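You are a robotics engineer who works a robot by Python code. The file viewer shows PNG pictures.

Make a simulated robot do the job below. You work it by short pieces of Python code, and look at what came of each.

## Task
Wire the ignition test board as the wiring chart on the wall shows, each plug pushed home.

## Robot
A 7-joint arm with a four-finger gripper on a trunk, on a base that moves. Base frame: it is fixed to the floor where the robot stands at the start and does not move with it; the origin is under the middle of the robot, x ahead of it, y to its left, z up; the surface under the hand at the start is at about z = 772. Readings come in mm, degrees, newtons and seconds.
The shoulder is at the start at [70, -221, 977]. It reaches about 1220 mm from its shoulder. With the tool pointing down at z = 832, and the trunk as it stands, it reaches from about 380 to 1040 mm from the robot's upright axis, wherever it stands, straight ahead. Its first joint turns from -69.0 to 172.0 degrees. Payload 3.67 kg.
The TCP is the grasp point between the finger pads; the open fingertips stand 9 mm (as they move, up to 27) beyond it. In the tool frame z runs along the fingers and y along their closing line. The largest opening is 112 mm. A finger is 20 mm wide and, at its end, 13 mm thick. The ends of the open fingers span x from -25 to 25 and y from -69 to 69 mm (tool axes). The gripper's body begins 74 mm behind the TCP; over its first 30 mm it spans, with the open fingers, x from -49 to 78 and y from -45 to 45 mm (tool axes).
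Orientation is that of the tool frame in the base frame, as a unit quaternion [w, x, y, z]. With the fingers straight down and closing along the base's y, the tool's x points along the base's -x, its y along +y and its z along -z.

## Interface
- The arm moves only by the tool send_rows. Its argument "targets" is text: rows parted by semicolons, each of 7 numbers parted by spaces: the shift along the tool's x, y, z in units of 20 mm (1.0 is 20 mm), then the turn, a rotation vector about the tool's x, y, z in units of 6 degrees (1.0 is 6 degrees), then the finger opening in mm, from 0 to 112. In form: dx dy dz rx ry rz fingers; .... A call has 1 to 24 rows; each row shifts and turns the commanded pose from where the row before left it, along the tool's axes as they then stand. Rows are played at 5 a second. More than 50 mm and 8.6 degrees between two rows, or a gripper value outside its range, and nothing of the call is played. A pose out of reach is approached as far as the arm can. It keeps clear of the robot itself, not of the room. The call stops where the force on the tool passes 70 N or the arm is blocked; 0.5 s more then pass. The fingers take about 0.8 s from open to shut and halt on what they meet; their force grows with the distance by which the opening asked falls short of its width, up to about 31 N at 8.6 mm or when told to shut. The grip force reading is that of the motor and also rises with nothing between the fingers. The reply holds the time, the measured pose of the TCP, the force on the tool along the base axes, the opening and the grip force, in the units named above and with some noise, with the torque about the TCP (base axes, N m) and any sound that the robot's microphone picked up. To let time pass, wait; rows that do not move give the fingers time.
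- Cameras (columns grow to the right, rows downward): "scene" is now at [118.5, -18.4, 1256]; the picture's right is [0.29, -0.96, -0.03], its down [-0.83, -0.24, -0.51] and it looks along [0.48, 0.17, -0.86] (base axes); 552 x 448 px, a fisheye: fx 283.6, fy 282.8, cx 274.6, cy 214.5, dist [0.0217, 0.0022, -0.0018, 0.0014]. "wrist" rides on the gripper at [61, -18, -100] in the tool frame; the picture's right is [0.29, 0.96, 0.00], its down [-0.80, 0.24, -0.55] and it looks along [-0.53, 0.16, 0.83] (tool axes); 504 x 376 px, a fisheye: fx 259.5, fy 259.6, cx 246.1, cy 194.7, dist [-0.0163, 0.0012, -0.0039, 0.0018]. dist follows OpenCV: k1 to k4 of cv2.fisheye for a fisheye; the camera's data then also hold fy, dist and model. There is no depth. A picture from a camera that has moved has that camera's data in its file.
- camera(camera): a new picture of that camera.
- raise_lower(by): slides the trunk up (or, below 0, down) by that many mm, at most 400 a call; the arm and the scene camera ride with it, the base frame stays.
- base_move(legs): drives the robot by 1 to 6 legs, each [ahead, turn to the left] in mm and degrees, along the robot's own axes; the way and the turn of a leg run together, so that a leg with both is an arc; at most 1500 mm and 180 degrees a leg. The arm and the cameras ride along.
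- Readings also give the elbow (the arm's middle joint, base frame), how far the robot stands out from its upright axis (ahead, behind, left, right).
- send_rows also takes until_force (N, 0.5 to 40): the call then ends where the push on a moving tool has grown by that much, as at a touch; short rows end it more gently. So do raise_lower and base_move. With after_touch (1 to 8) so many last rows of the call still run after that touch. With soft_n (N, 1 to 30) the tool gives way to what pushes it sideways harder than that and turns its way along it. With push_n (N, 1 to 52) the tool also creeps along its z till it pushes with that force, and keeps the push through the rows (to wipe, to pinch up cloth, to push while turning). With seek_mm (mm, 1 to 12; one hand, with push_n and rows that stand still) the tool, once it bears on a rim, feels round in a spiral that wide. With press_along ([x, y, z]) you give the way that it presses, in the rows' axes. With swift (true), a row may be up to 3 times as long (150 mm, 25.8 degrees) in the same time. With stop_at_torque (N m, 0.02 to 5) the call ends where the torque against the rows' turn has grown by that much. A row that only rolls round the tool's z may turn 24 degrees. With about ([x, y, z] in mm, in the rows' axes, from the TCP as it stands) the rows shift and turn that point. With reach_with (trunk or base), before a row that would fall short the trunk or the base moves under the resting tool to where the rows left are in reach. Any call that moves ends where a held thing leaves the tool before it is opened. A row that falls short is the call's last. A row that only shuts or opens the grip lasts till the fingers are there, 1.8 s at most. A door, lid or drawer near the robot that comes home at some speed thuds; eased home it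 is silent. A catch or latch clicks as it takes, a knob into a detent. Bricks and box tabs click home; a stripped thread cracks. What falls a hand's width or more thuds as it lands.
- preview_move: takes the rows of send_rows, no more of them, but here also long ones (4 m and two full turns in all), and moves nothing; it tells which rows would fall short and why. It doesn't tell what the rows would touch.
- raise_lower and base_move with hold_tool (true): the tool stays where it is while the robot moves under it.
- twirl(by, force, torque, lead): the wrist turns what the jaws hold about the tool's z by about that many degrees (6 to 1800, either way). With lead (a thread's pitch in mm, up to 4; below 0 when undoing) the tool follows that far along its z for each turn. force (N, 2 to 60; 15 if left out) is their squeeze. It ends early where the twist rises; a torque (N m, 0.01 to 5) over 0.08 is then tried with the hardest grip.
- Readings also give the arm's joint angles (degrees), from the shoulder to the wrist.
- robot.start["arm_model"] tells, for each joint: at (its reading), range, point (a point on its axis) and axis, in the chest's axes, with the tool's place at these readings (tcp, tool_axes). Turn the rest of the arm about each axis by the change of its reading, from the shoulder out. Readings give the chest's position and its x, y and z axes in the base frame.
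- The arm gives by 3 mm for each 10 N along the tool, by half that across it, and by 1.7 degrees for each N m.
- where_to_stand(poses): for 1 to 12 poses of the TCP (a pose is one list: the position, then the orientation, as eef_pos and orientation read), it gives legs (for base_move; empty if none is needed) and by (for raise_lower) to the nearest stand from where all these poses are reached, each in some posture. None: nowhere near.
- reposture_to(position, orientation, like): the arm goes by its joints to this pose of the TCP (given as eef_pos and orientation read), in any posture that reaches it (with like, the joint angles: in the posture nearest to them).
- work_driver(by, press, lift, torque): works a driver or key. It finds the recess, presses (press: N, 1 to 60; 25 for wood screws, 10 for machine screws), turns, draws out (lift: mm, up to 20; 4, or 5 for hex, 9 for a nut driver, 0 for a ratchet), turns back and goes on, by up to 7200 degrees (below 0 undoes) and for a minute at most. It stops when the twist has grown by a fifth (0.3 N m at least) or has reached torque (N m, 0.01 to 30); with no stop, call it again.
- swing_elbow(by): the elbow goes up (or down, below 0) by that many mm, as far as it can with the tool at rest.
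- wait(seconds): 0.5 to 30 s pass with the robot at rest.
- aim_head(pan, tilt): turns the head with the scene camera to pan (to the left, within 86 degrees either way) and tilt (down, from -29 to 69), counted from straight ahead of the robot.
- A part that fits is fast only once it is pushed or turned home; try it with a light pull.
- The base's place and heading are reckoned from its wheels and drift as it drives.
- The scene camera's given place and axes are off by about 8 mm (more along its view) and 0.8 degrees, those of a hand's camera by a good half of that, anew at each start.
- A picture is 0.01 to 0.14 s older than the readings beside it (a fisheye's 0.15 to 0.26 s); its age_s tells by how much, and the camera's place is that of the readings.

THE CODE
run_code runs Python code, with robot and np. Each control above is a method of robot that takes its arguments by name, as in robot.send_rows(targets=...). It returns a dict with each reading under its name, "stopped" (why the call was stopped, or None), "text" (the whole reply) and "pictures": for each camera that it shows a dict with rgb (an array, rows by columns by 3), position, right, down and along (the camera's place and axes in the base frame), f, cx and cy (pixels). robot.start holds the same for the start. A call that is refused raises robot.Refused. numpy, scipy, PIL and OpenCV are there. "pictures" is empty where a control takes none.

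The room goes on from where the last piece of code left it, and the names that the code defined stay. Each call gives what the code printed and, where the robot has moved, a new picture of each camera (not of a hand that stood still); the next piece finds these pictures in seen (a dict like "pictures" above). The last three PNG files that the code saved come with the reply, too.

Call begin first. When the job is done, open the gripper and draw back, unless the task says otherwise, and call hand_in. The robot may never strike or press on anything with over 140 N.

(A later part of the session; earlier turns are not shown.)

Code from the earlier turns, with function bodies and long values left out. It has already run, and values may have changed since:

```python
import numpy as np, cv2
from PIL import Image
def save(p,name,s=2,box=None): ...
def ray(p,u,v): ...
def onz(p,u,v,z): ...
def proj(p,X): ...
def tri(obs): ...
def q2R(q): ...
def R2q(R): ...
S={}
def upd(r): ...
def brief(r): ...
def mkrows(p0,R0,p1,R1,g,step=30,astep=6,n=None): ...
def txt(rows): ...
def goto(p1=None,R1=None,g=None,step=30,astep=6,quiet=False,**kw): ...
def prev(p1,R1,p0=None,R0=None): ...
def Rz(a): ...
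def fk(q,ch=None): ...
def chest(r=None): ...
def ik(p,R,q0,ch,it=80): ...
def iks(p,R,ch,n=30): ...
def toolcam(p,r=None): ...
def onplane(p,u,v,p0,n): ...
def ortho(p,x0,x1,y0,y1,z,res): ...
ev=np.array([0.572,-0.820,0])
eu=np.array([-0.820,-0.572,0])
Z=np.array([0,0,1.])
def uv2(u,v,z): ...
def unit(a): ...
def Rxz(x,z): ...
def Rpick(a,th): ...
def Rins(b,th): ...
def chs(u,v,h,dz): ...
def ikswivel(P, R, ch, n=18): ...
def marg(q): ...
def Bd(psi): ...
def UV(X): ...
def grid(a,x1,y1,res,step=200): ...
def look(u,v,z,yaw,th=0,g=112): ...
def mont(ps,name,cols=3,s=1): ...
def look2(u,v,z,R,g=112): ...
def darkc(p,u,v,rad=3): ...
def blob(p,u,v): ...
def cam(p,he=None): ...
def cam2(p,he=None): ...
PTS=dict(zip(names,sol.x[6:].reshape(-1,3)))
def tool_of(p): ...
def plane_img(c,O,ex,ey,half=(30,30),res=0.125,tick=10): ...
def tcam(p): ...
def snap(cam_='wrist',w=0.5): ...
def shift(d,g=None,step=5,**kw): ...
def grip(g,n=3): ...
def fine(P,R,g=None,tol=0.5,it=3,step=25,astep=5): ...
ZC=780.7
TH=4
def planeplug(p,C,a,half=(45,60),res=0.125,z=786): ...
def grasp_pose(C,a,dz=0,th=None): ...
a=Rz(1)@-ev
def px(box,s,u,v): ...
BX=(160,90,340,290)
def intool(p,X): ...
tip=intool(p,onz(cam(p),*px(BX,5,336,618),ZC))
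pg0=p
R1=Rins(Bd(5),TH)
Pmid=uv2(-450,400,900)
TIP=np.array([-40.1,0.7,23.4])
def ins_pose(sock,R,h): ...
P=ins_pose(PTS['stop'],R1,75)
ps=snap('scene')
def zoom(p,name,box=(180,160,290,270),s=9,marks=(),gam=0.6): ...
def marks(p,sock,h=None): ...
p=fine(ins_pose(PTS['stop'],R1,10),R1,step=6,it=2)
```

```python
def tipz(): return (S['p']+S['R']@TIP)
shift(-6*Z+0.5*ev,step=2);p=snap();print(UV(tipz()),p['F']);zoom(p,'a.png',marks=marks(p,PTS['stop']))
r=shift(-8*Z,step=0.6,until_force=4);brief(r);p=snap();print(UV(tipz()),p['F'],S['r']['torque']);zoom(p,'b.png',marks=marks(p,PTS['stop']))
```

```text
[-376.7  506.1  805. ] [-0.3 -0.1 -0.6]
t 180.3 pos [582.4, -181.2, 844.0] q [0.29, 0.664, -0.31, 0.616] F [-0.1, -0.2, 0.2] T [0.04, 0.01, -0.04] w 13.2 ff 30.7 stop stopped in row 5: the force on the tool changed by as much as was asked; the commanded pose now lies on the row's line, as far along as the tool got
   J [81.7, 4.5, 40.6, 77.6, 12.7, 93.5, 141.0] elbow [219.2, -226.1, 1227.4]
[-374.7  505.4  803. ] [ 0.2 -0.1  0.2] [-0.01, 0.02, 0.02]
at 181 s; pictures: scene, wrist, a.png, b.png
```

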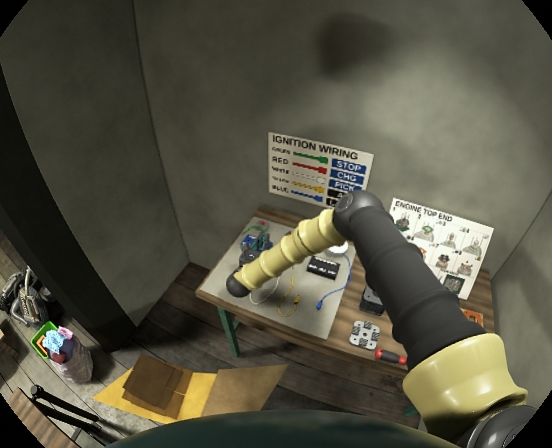

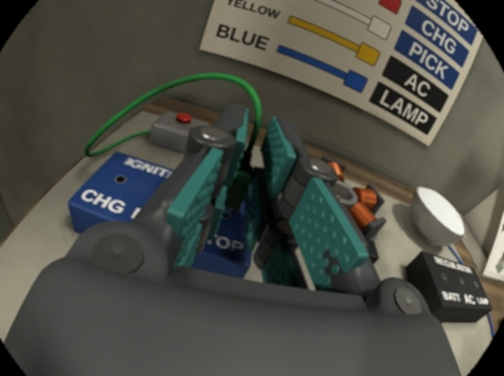

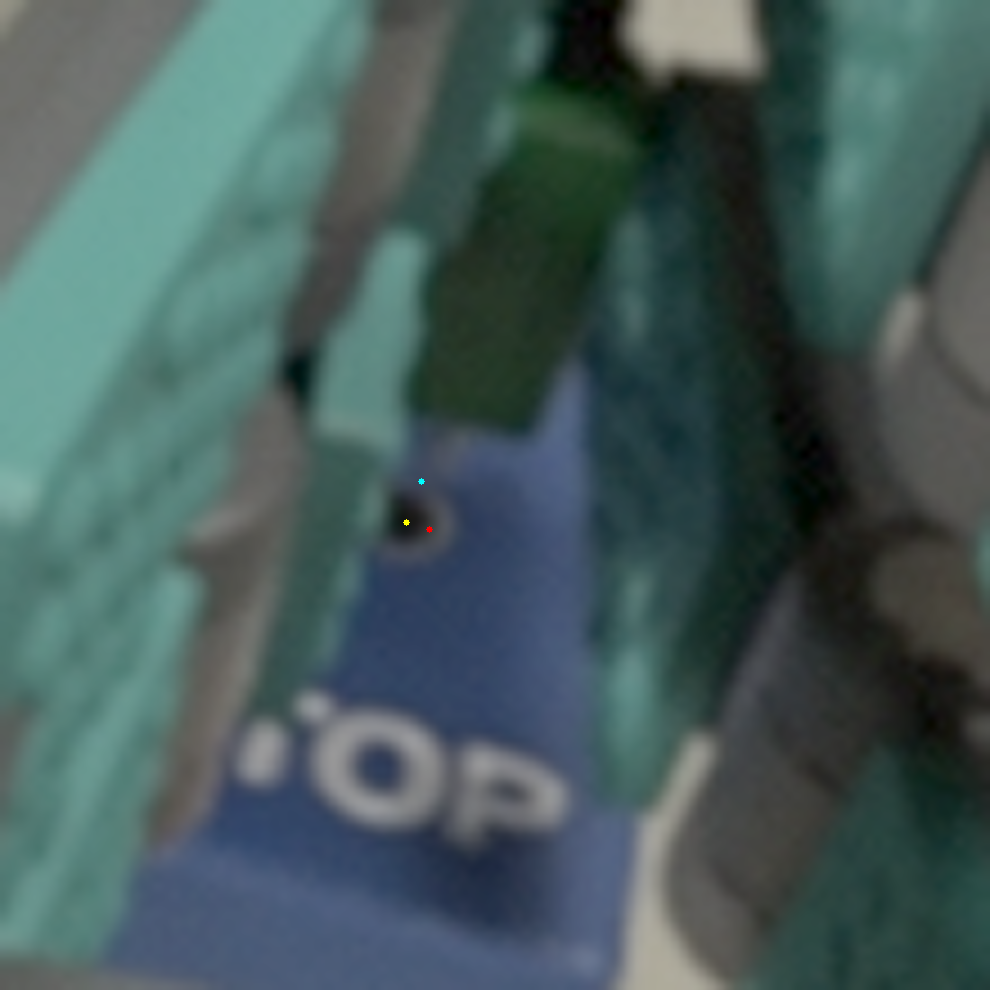

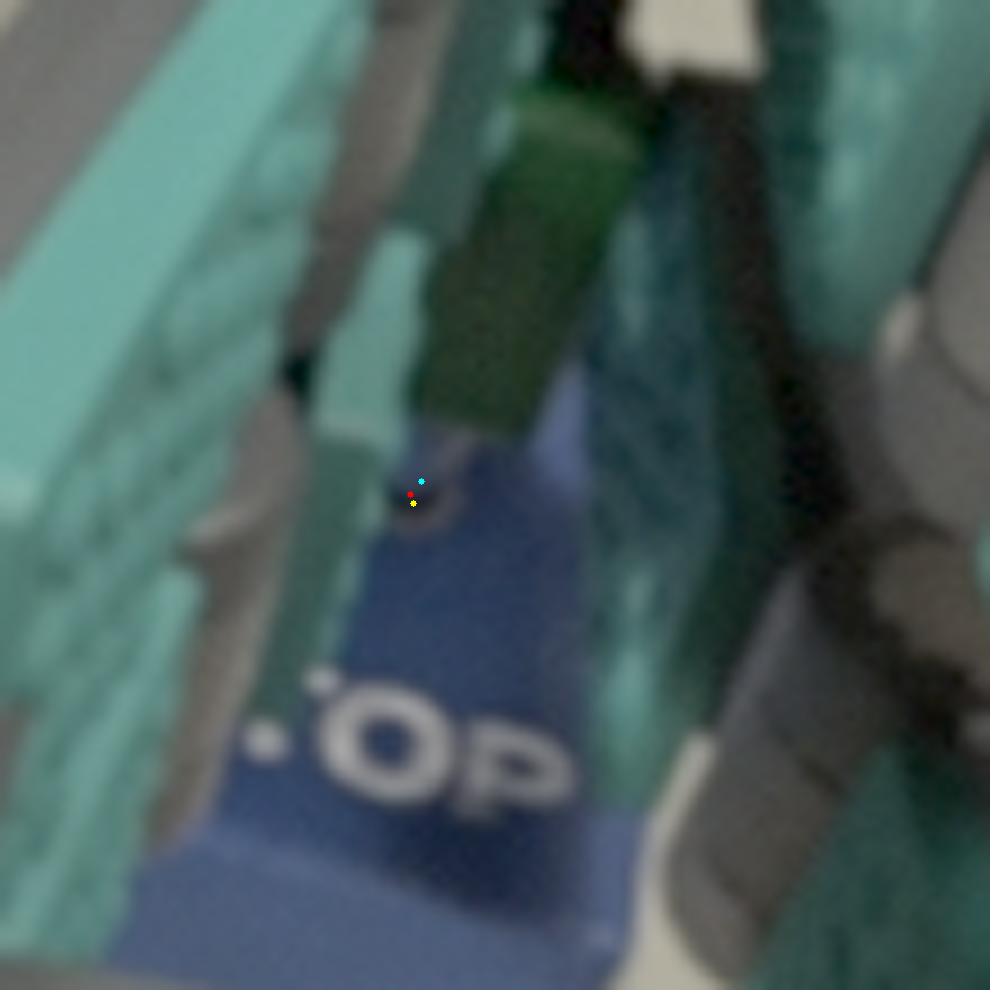

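```python
def ft(w=0.8):
    r=upd(robot.wait(seconds=w));F=np.array(r['ft_force']);T=np.array(r['torque']);return F,T
def stepdown(n,d=1.0,fmax=8):
    for k in range(n):
        r=shift(-d*Z,step=d);snd=[l for l in r['text'].split('\n') if 'sound' in l or 'click' in l or 'heard' in l]
        F,T=ft(0.6);print(k,'tip',UV(tipz()),'Fuvz',UV(F),'Tuvz',np.round([T@eu,T@ev,T[2]],2),S['r']['grip_width'],snd,r['stopped'] or '')
        if F[2]>fmax:break
stepdown(5,fmax=5)
p=snap();zoom(p,'a.png',marks=marks(p,PTS['stop']))
```

```text
0 tip [-375.1  503.7  801.8] Fuvz [ 0.1 -1.1  0.4] Tuvz [0.05 0.02 0.  ] 13.2 [] 
1 tip [-376.3  504.6  801.4] Fuvz [-0.3 -0.5  1.6] Tuvz [ 0.03 -0.01  0.  ] 13.2 [] 
2 tip [-375.5  504.9  798.3] Fuvz [-0.7 -0.8  3.3] Tuvz [0.01 0.   0.02] 13.2 [] 
3 tip [-375.8  504.5  798.9] Fuvz [-1.1 -0.1  4.8] Tuvz [ 0.1  -0.01  0.01] 13.2 [] 
4 tip [-375.7  503.7  798.3] Fuvz [ 0.9 -2.2  4.8] Tuvz [ 0.05 -0.03  0.01] 13.2 []
at 187 s; pictures: scene, wrist, a.png
```

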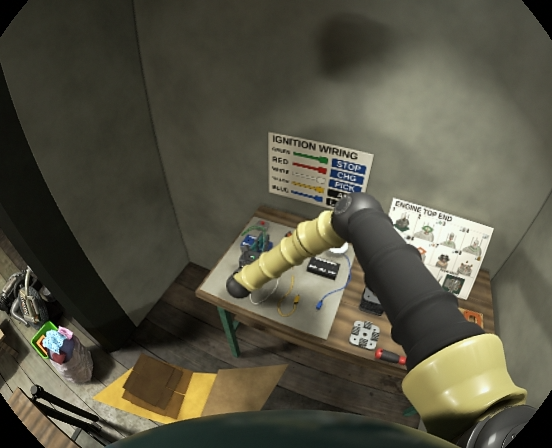

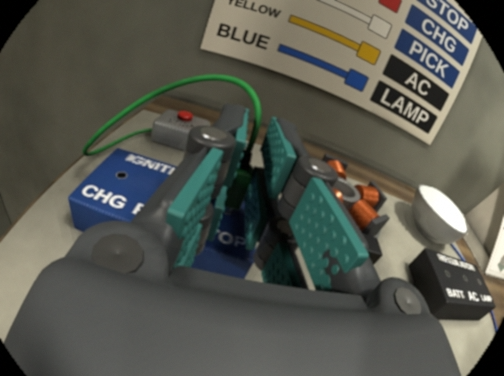

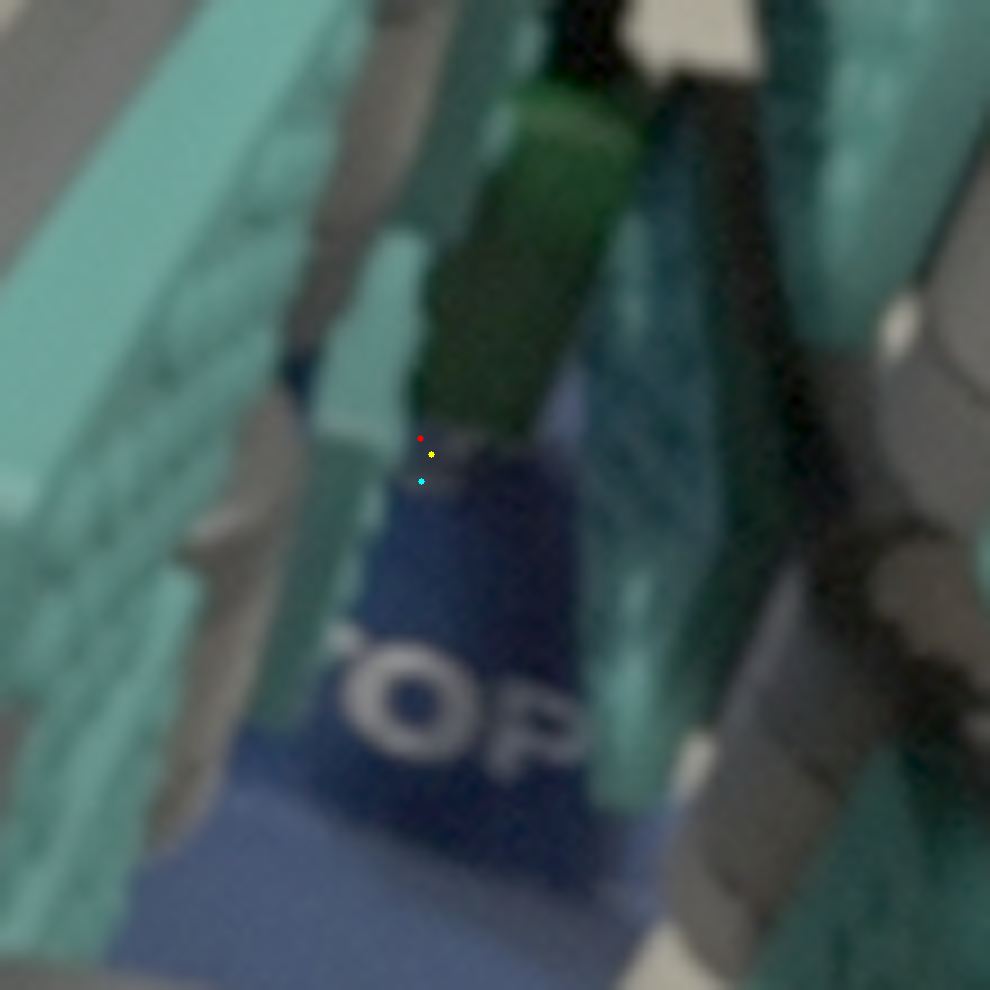

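```python
def stepdown(n,d=1.0,fmax=8,k=0.15):
    F=np.zeros(3)
    for i in range(n):
        lat=np.array([F[0],F[1],0.]);m=np.linalg.norm(lat);lat=lat*k if m>1.5 else lat*0
        if np.linalg.norm(lat)>0.7: lat*=0.7/np.linalg.norm(lat)
        r=shift(-d*Z+lat,step=5);t1=r['text']
        F,T=ft(0.6);snd=[l for l in (t1+'\n'+S['r']['text']).split('\n') if any(w in l for w in('sound','click','heard','microph'))]
        print(i,'tip',UV(tipz()),'Fuvz',UV(F),'Tuvz',np.round([T@eu,T@ev,T[2]],2),S['r']['grip_width'],snd,r['stopped'] or '')
        if F[2]>fmax:break
stepdown(10,fmax=16)
p=snap();zoom(p,'a.png',marks=marks(p,PTS['stop']))
```

```text
0 tip [-375.6  503.6  798. ] Fuvz [-0.1 -1.   6.3] Tuvz [ 0.1  -0.02  0.03] 13.2 [] 
1 tip [-374.5  503.4  797. ] Fuvz [ 0.7 -3.3  7. ] Tuvz [ 0.05 -0.03 -0.04] 13.2 [] 
2 tip [-374.5  503.4  796.8] Fuvz [ 0.4 -1.2  8.5] Tuvz [0.16 0.04 0.02] 13.2 [] 
3 tip [-374.   503.9  796.5] Fuvz [-0.6 -0.7 11.3] Tuvz [ 0.21  0.02 -0.01] 13.2 [] 
4 tip [-374.1  503.9  796.4] Fuvz [-0.5 -0.5 11.7] Tuvz [0.2  0.03 0.04] 13.2 [] 
5 tip [-374.7  505.   794.3] Fuvz [ 0.8 -2.2  7.9] Tuvz [ 0.07 -0.04  0.  ] 13.2 ['heard: snap'] 
6 tip [-375.2  504.6  792.8] Fuvz [-1.2 -1.   8.4] Tuvz [0.2  0.02 0.01] 13.2 [] 
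7 tip [-374.7  504.4  792.3] Fuvz [-1.1 -1.3 10.8] Tuvz [0.25 0.04 0.01] 13.2 [] 
8 tip [-374.8  504.4  792.3] Fuvz [ 0.6 -0.9 11.8] Tuvz [ 0.28 -0.02 -0.01] 13.2 [] 
9 tip [-374.7  504.5  792.4] Fuvz [ 0.4 -2.4 14.9] Tuvz [0.36 0.01 0.04] 13.2 []
at 197 s; pictures: scene, wrist, a.png
```

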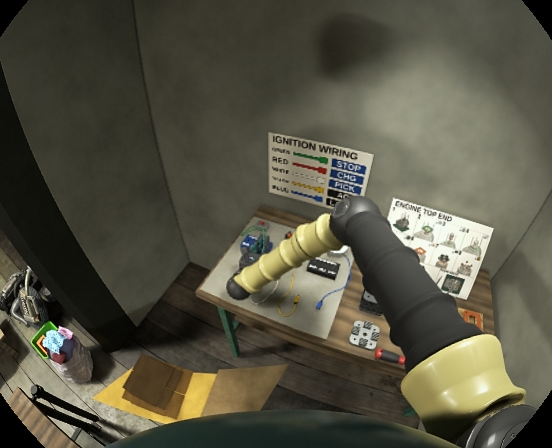

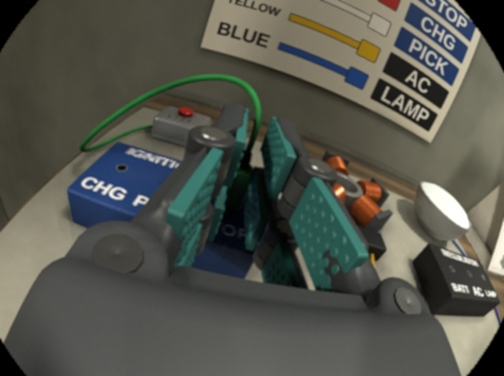

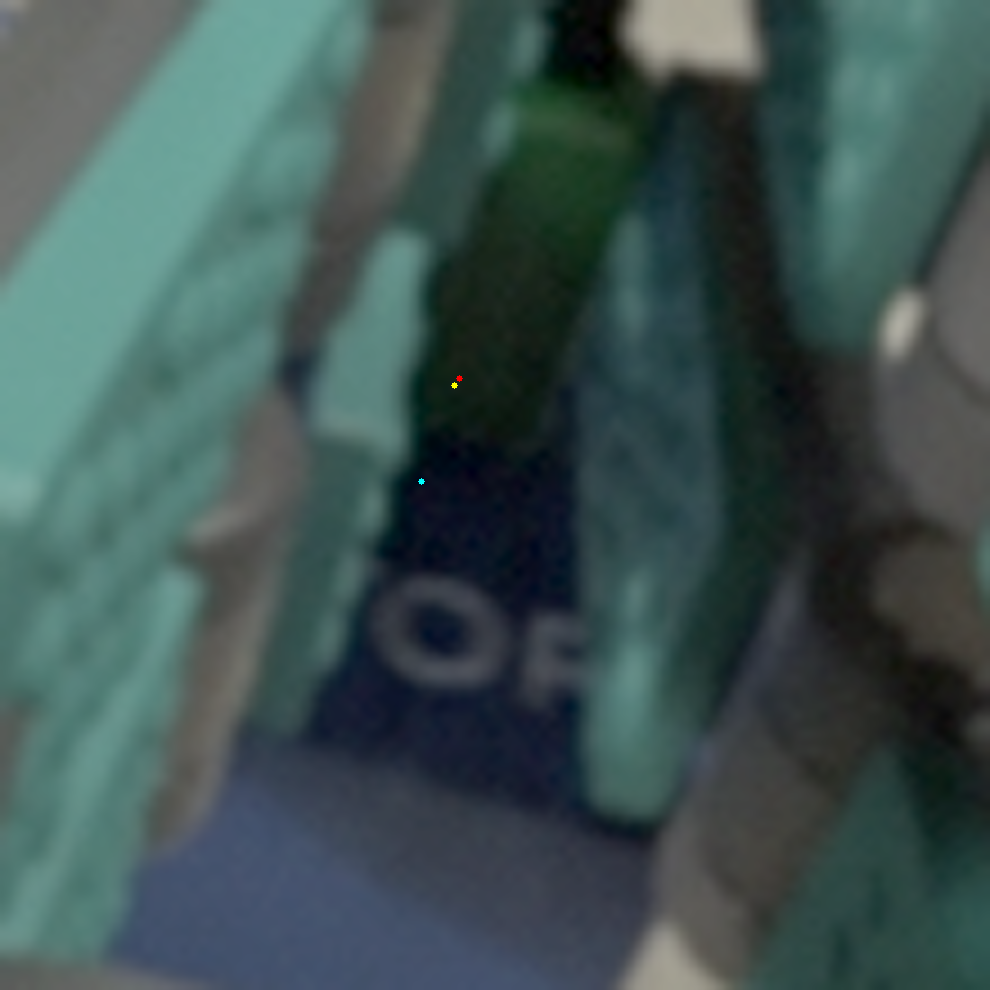

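```python
stepdown(3,fmax=19)
def unload(target=-2.0,n=16):
    for i in range(n):
        F,T=ft(0.5)
        print('   unload',UV(tipz()),UV(F))
        if F[2]<=target:break
        d=2.0 if F[2]>9 else 1.0
        r=shift(d*Z,step=5)
        if 'heard' in r['text']: print(r['text'][-100:])
unload()
```

```text
0 tip [-374.7  504.3  792.3] Fuvz [-0.2 -2.2 15.9] Tuvz [0.39 0.04 0.01] 13.2 [] 
1 tip [-374.8  504.4  792.3] Fuvz [ 1.  -1.5 19.1] Tuvz [ 0.46  0.05 -0.02] 13.2 [] 
   unload [-374.7  504.5  792.3] [ 1.3 -1.9 18.4]
   unload [-374.7  504.4  792.2] [ 0.4 -0.3 14.1]
   unload [-374.8  504.5  792.3] [-1.6 -0.9  9.7]
   unload [-374.7  504.3  792.3] [-3.1  2.2  4.2]
   unload [-374.8  504.4  792.4] [1.5 1.1 2.1]
   unload [-374.6  504.4  792.4] [2.4 0.3 1.2]
   unload [-374.7  504.4  792.5] [-0.5  3.4 -4. ]
at 205 s; pictures: scene, wrist
```

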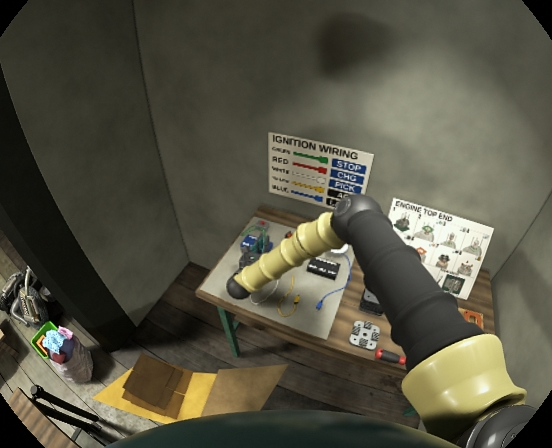

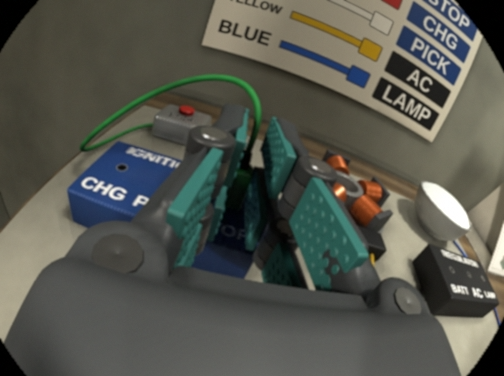

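```python
def release(g=21):
    r=shift(-3*Z,step=1);F,T=ft(0.5);print('reseat',UV(tipz()),UV(F))
    r=shift(1.0*Z,step=1)
    r=grip(g,4);print('w',r['grip_width'],r['ft_force'])
    b=S['R'][:,2].copy();b[2]=0;b=unit(b)
    r=shift(-b*18+2*Z,step=3);print(r['ft_force'],r['stopped'])
    r=shift(-b*20+25*Z,step=8,g=40);print(r['ft_force'],r['stopped'])
release()
p=snap();save(p,'a.png',2.5)
```

```text
reseat [-374.9  504.4  792.5] [2.6 0.2 4.1]
w 21.0 [-0.1, 1.1, -0.4]
[0.8, 0.3, 0.4] None
[-0.4, 0.9, 0.4] None
at 211 s; pictures: scene, wrist, a.png
```

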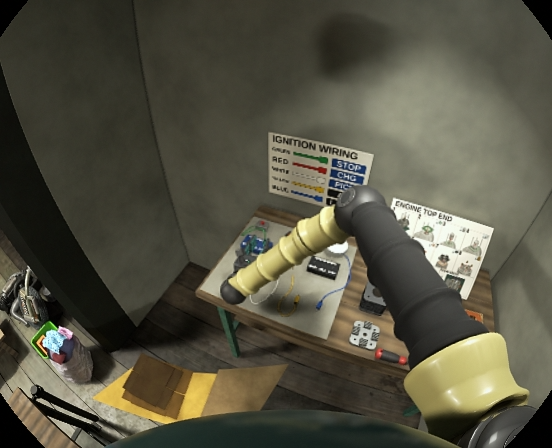

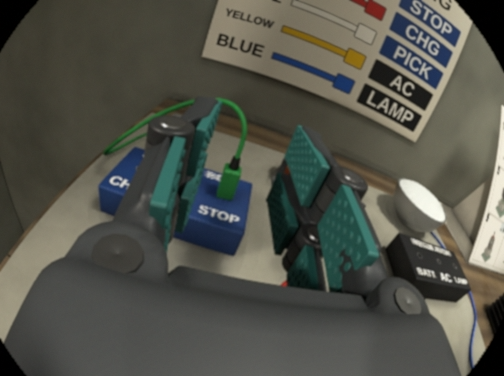

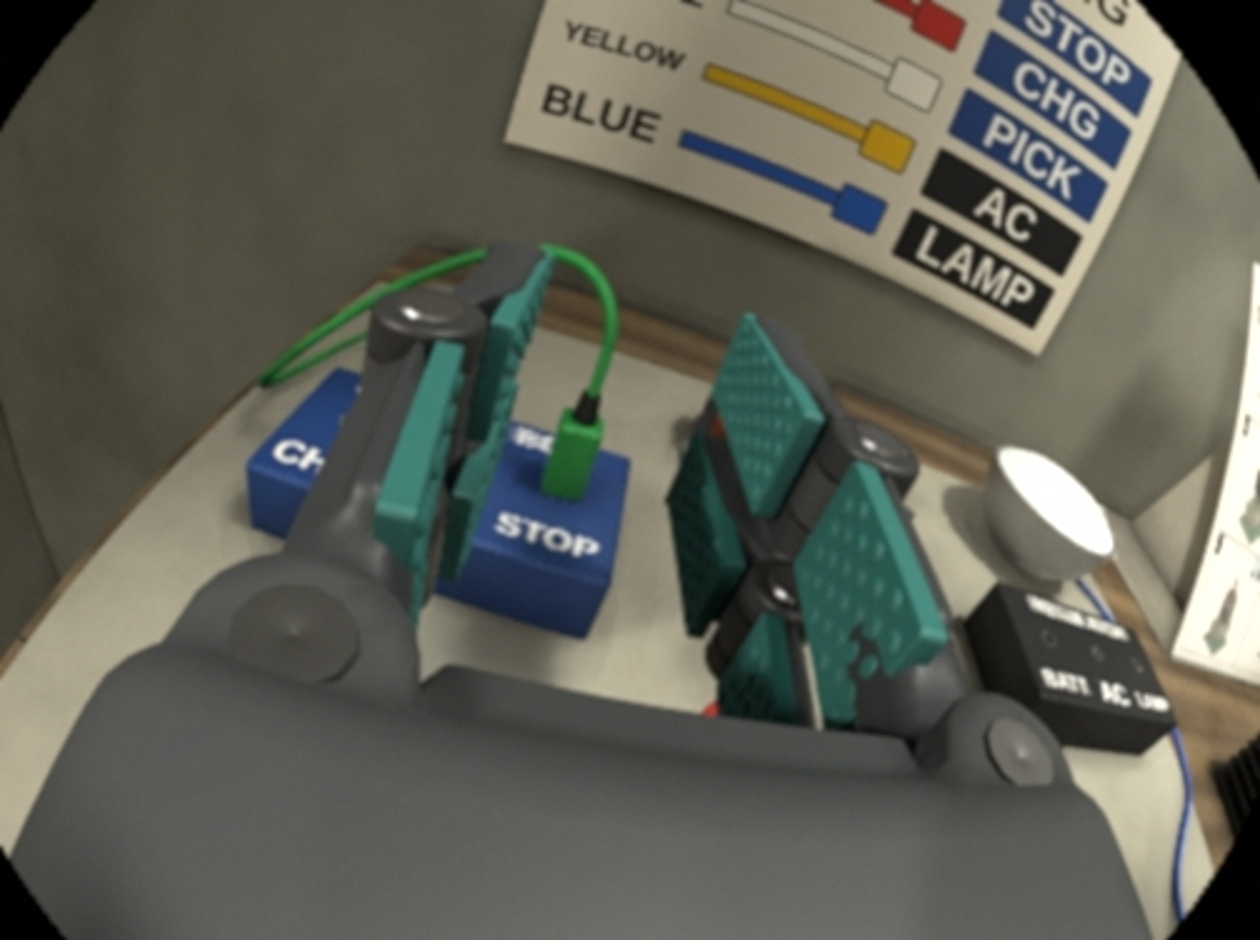

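```python
goto(uv2(-380,410,900),Rins(Bd(5),40),g=112,quiet=True);pA=snap();save(pA,'c.png',2)
C=PTS['blue'].copy();a=-ev
P,R=grasp_pose(C,a,40)
goto(uv2(-200,370,900),R,g=60,quiet=True)
p=fine(P,R,g=60,it=1)
Image.fromarray(planeplug(p,C,a)).save('a.png');save(p,'b.png',2)
```

```text
at [-98.4 362.3 841.6] err [1.4 1.8 0.1] 0.23 F [-0.5  0.4 -0.3] w 60.1 J [86.4, 48.6, 63.5, 107.8, 82.3, 63.1, 90.1]
at 219 s; pictures: scene, wrist, c.png, a.png, b.png
```

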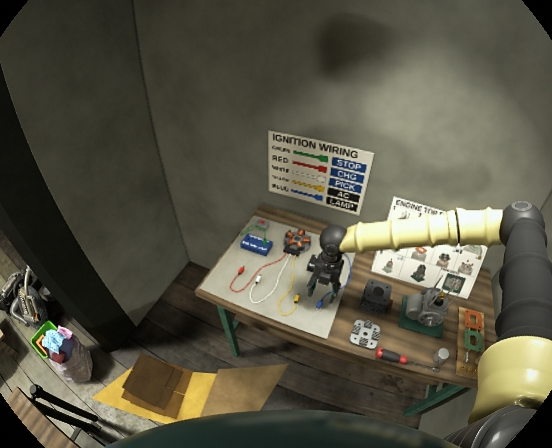

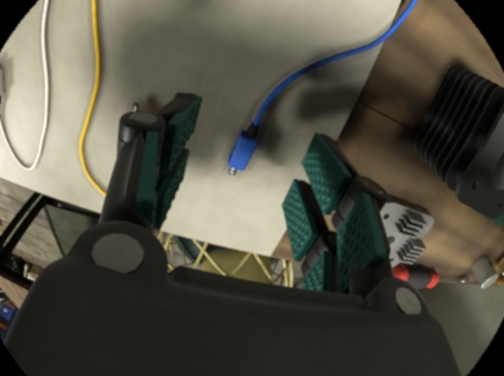

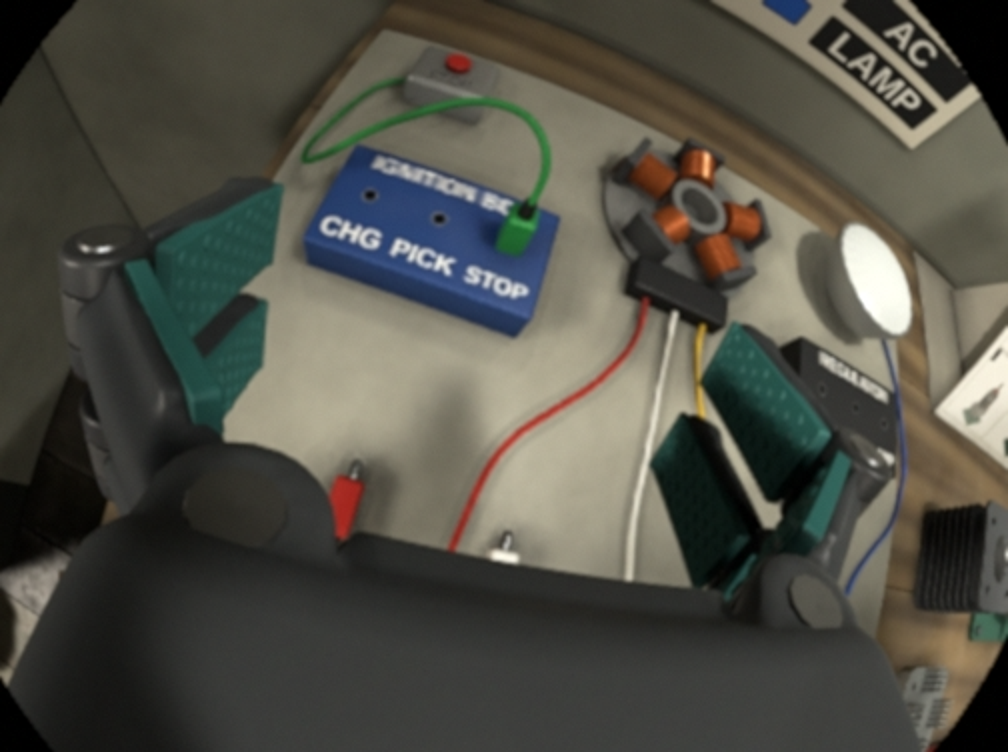

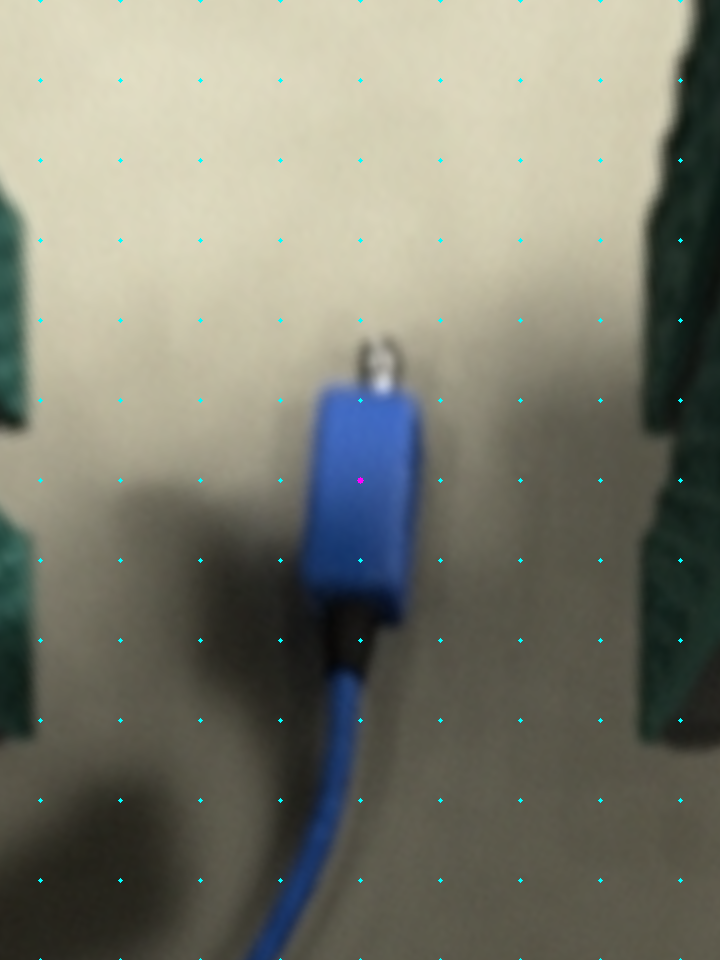

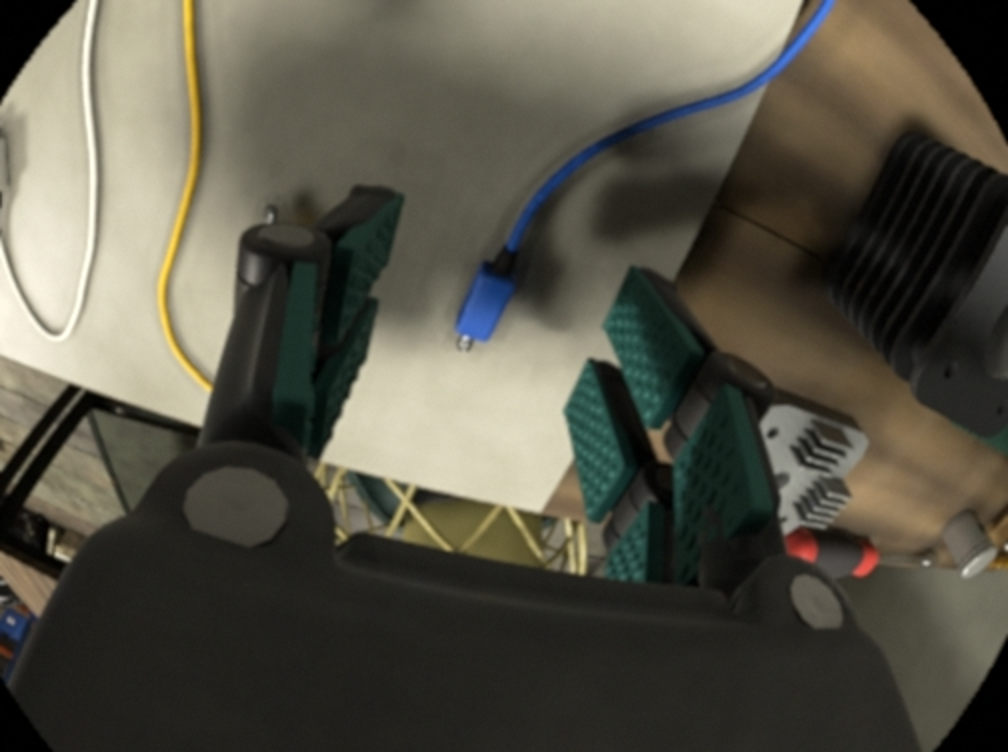

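```python
a=Rz(-4.5)@-ev;C=PTS['blue']+np.cross(-ev,Z)*0.2
P,R=grasp_pose(C,a,7)
p=fine(P,R,g=26,it=1,step=10)
Image.fromarray(planeplug(p,C,a)).save('a.png')
```

```text
at [-95.2 363.1 808.2] err [ 0.3 -0.  -0.2] 0.32 F [-0.5 -0.4  0.9] w 25.9 J [84.1, 47.9, 62.6, 105.8, 80.6, 60.4, 94.4]
at 221 s; pictures: scene, wrist, a.png
```

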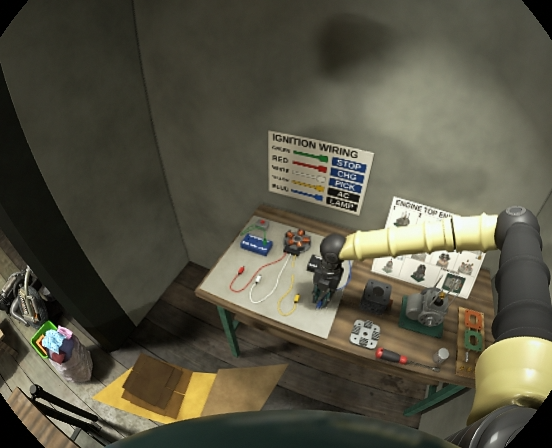

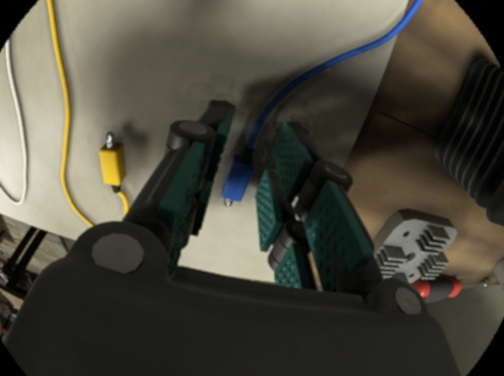

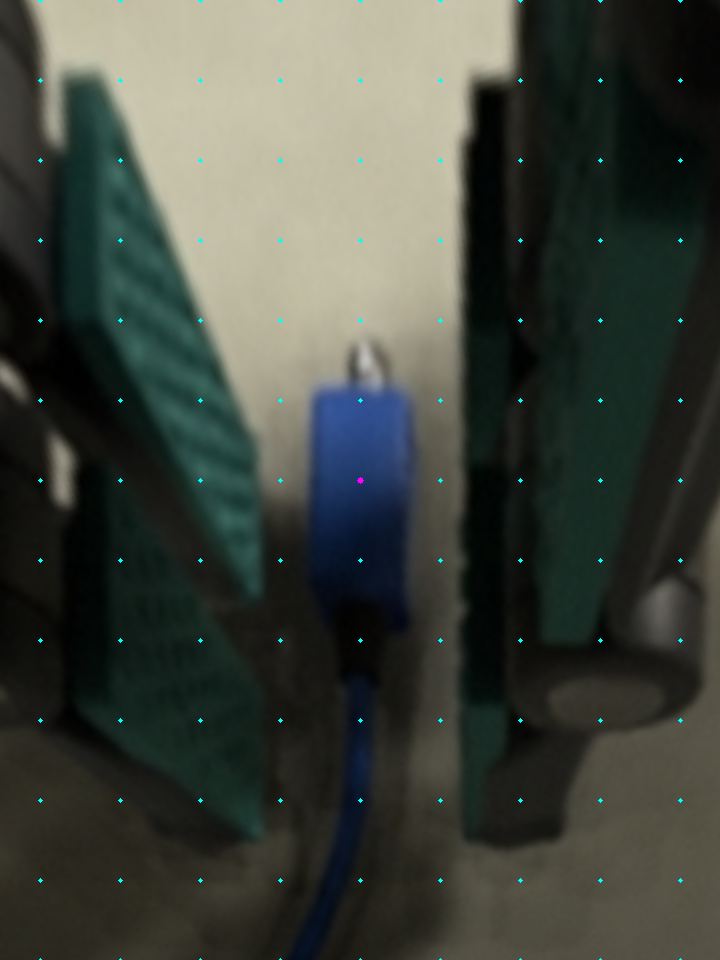

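```python
def take(a,C,lat=0,along=0,g=22):
    shift(np.cross(a,Z)*lat+a*along,g=g)
    for k in range(3):
        r=shift([0,0,-11],step=0.5,until_force=2.5);print('touch',UV(S['p']),r['ft_force'],bool(r['stopped']))
        if S['p'][2]<802.6:break
    p=snap();print(UV(S['p']),p['F'])
    shift([0,0,0.3]);r=grip(16);r=grip(0,5);print('w',r['grip_width'],r['finger_force'],r['ft_force'])
    p=snap();print(UV(S['p']),p['F'],'axis',p['Rt'].T@a)
    return p
p=take(a,C,0,-1.0)
zoom(p,'a.png',marks=[(proj(tcam(p),TIP),(0,255,255))],gam=0.8)
zoom(pg0,'b.png',marks=[(proj(tcam(p),TIP),(0,255,255))],gam=0.8)
```

```text
touch [-92.9 363.2 801.2] [0.5, 0.3, 0.9] True
[-94.8 365.6 800.6] [0.  0.8 1.6]
w 13.1 30.7 [-0.2, -0.2, 0.0]
[-94.7 365.6 800.8] [-0.3  0.2  0. ] axis [-0.997  0.004  0.069]
at 230 s; pictures: scene, wrist, a.png, b.png
```

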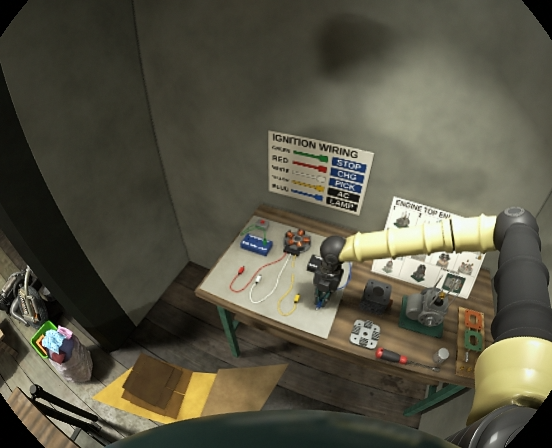

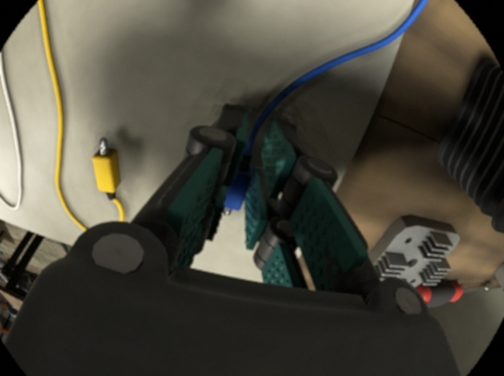

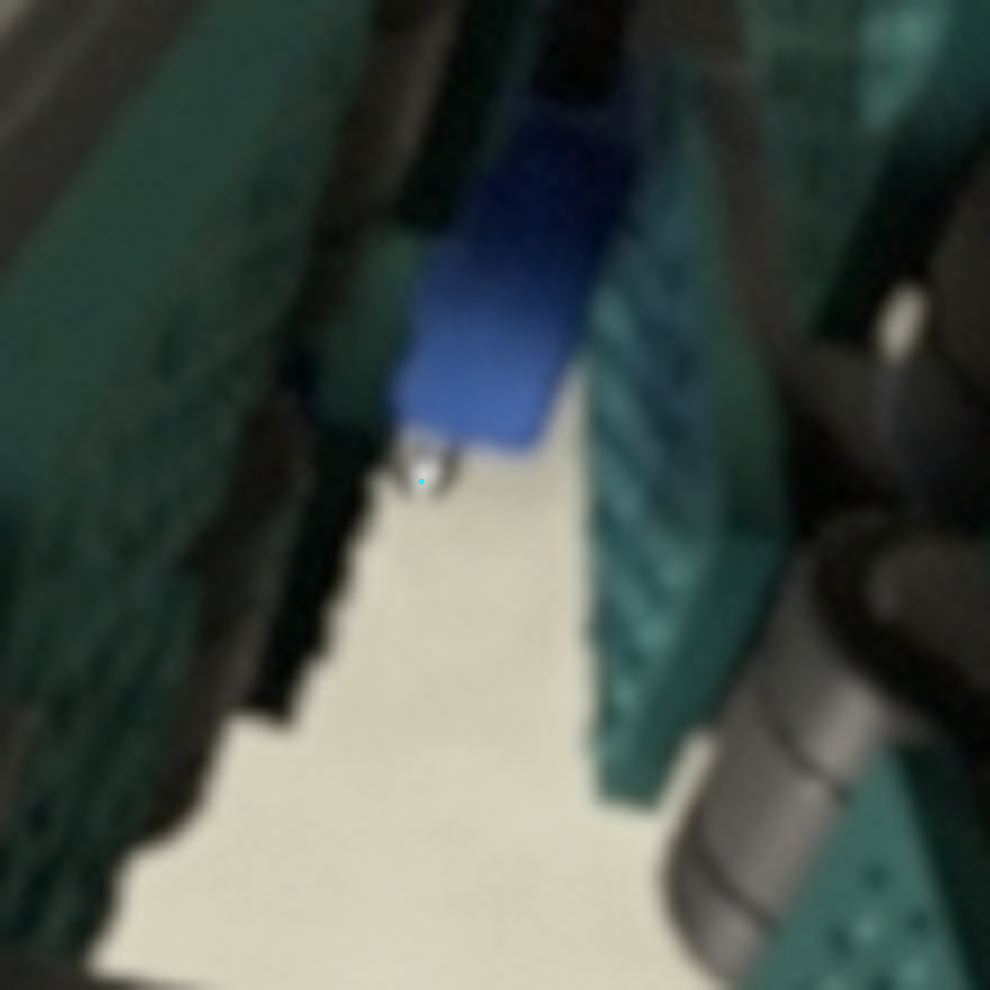

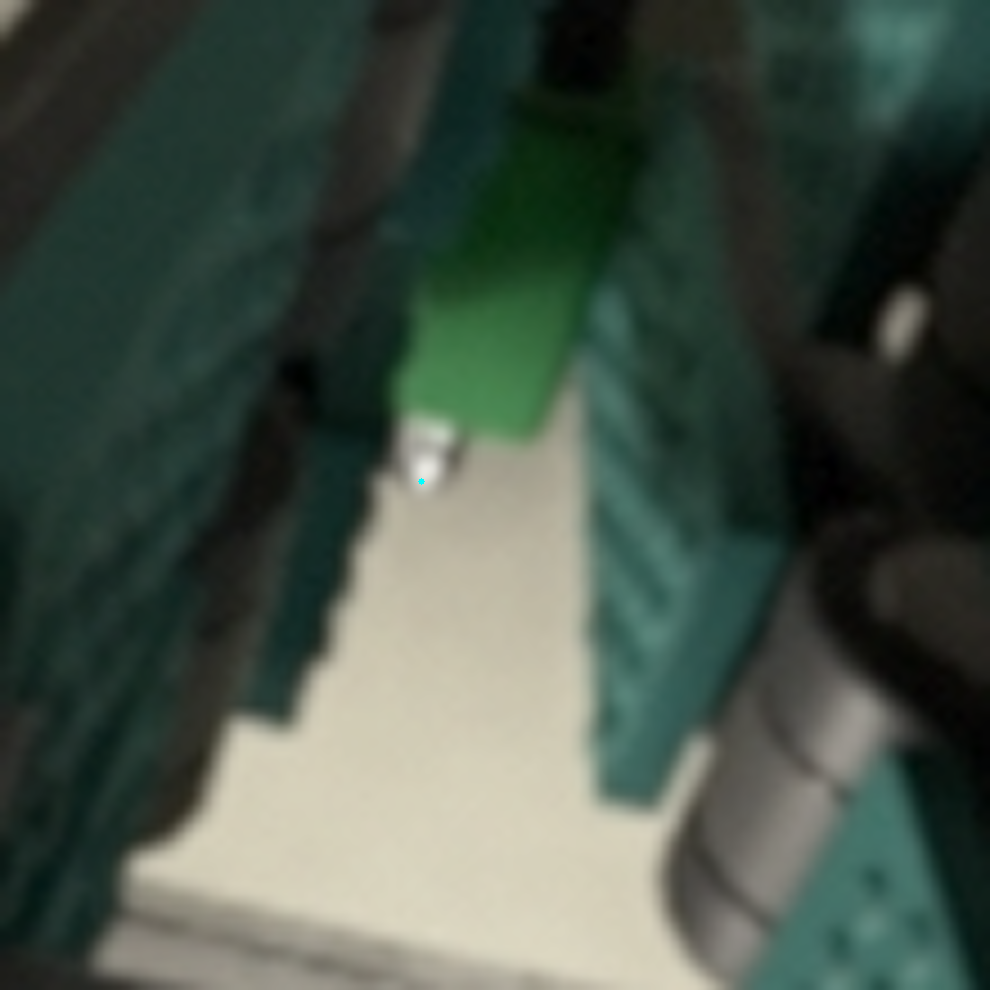

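```python
TIP=np.array([-42.1,0.5,24.5])
shift([0,0,30],step=8)
R1=Rins(Bd(8),TH);Pmid=uv2(-90,420,900)
print(prev(Pmid,R1))
r=goto(Pmid,R1,step=15,astep=5);snap()
r=goto(ins_pose(PTS['lamp'],R1,45),R1,step=15);p=snap();save(p,'b.png',2)
ps=snap('scene');save(ps,'c.png',6,(220,190,420,350))
```

```text
every row is in reach
t 235.2 pos [312.8, -292.4, 901.1] q [0.271, 0.671, -0.294, 0.624] F [-0.4, -0.2, -0.8] T [-0.02, -0.01, 0.0] w 13.1 ff 31.1 stop None
   J [83.4, 39.2, 43.3, 117.5, -14.9, 105.9, 134.0] elbow [1.8, -445.3, 1242.7]
t 237.1 pos [353.4, -342.2, 888.8] q [0.271, 0.672, -0.294, 0.623] F [0.5, 0.4, 0.1] T [-0.04, 0.01, -0.03] w 13.1 ff 31.1 stop None
   J [83.7, 39.6, 43.5, 110.0, -14.5, 98.1, 135.6] elbow [-1.4, -446.8, 1251.0]
at 238 s; pictures: scene, wrist, b.png, c.png
```

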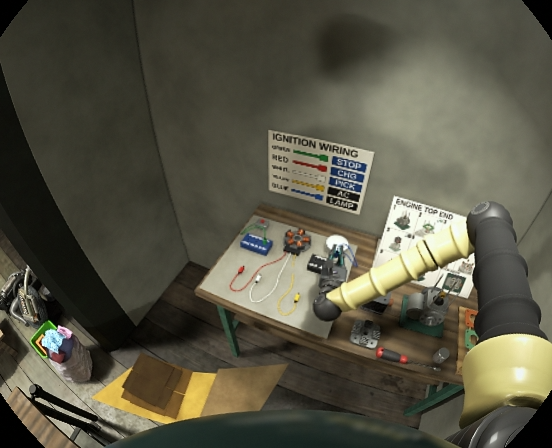

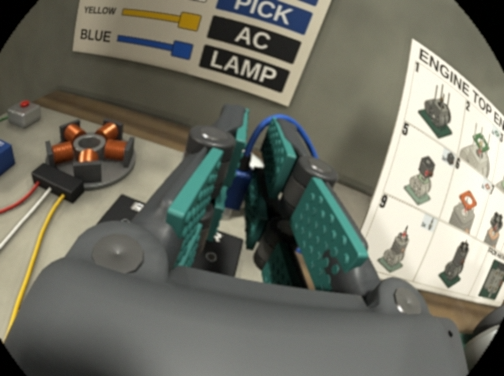

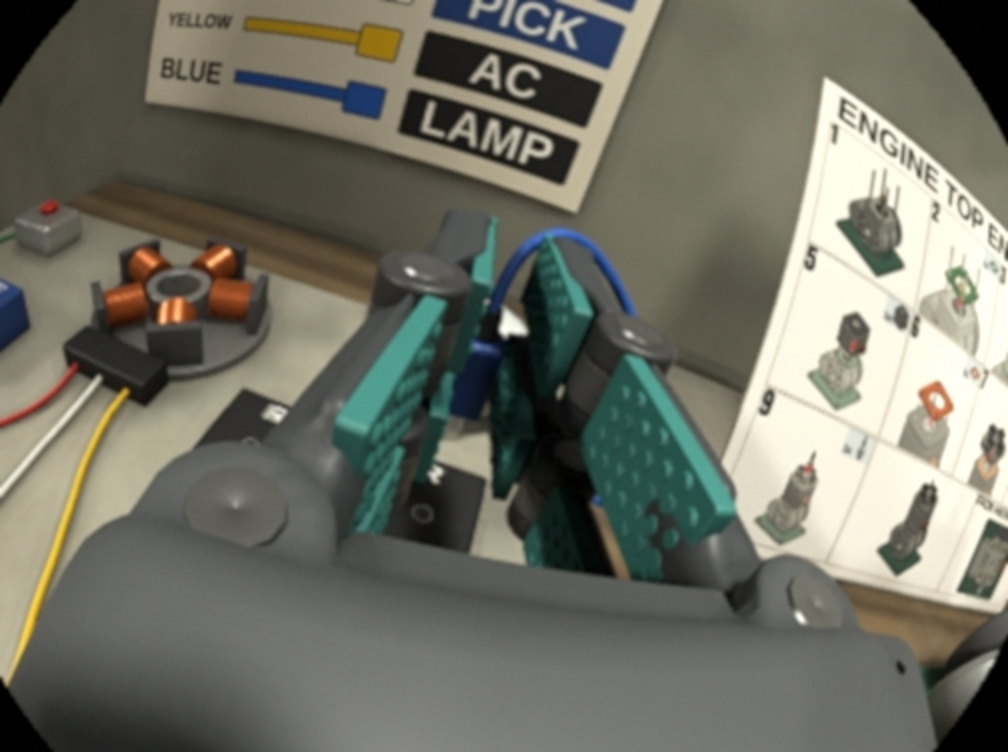

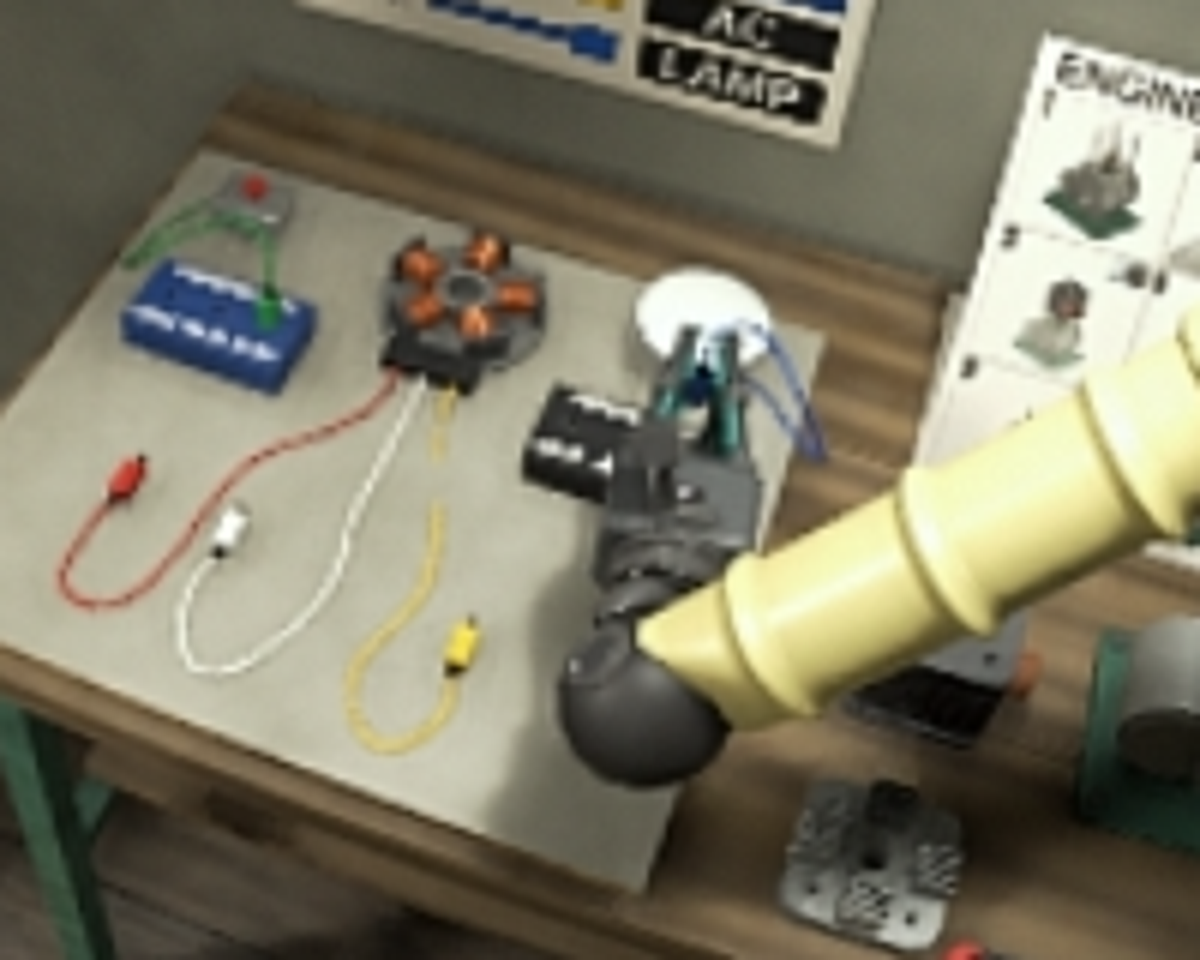

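```python
SK=PTS['lamp'].copy();SK[2]=800.0
p=fine(ins_pose(SK,R1,8),R1,step=8,it=2)
zoom(p,'a.png',marks=marks(p,SK))
```

```text
at [-92.1 484.5 851.5] err [-0.2 -1.  -0.2] 0.45 F [ 0.4 -0.1 -0.2] w 13.1 J [80.2, 37.8, 43.3, 106.0, -15.8, 98.4, 137.5]
at 241 s; pictures: scene, wrist, a.png
```

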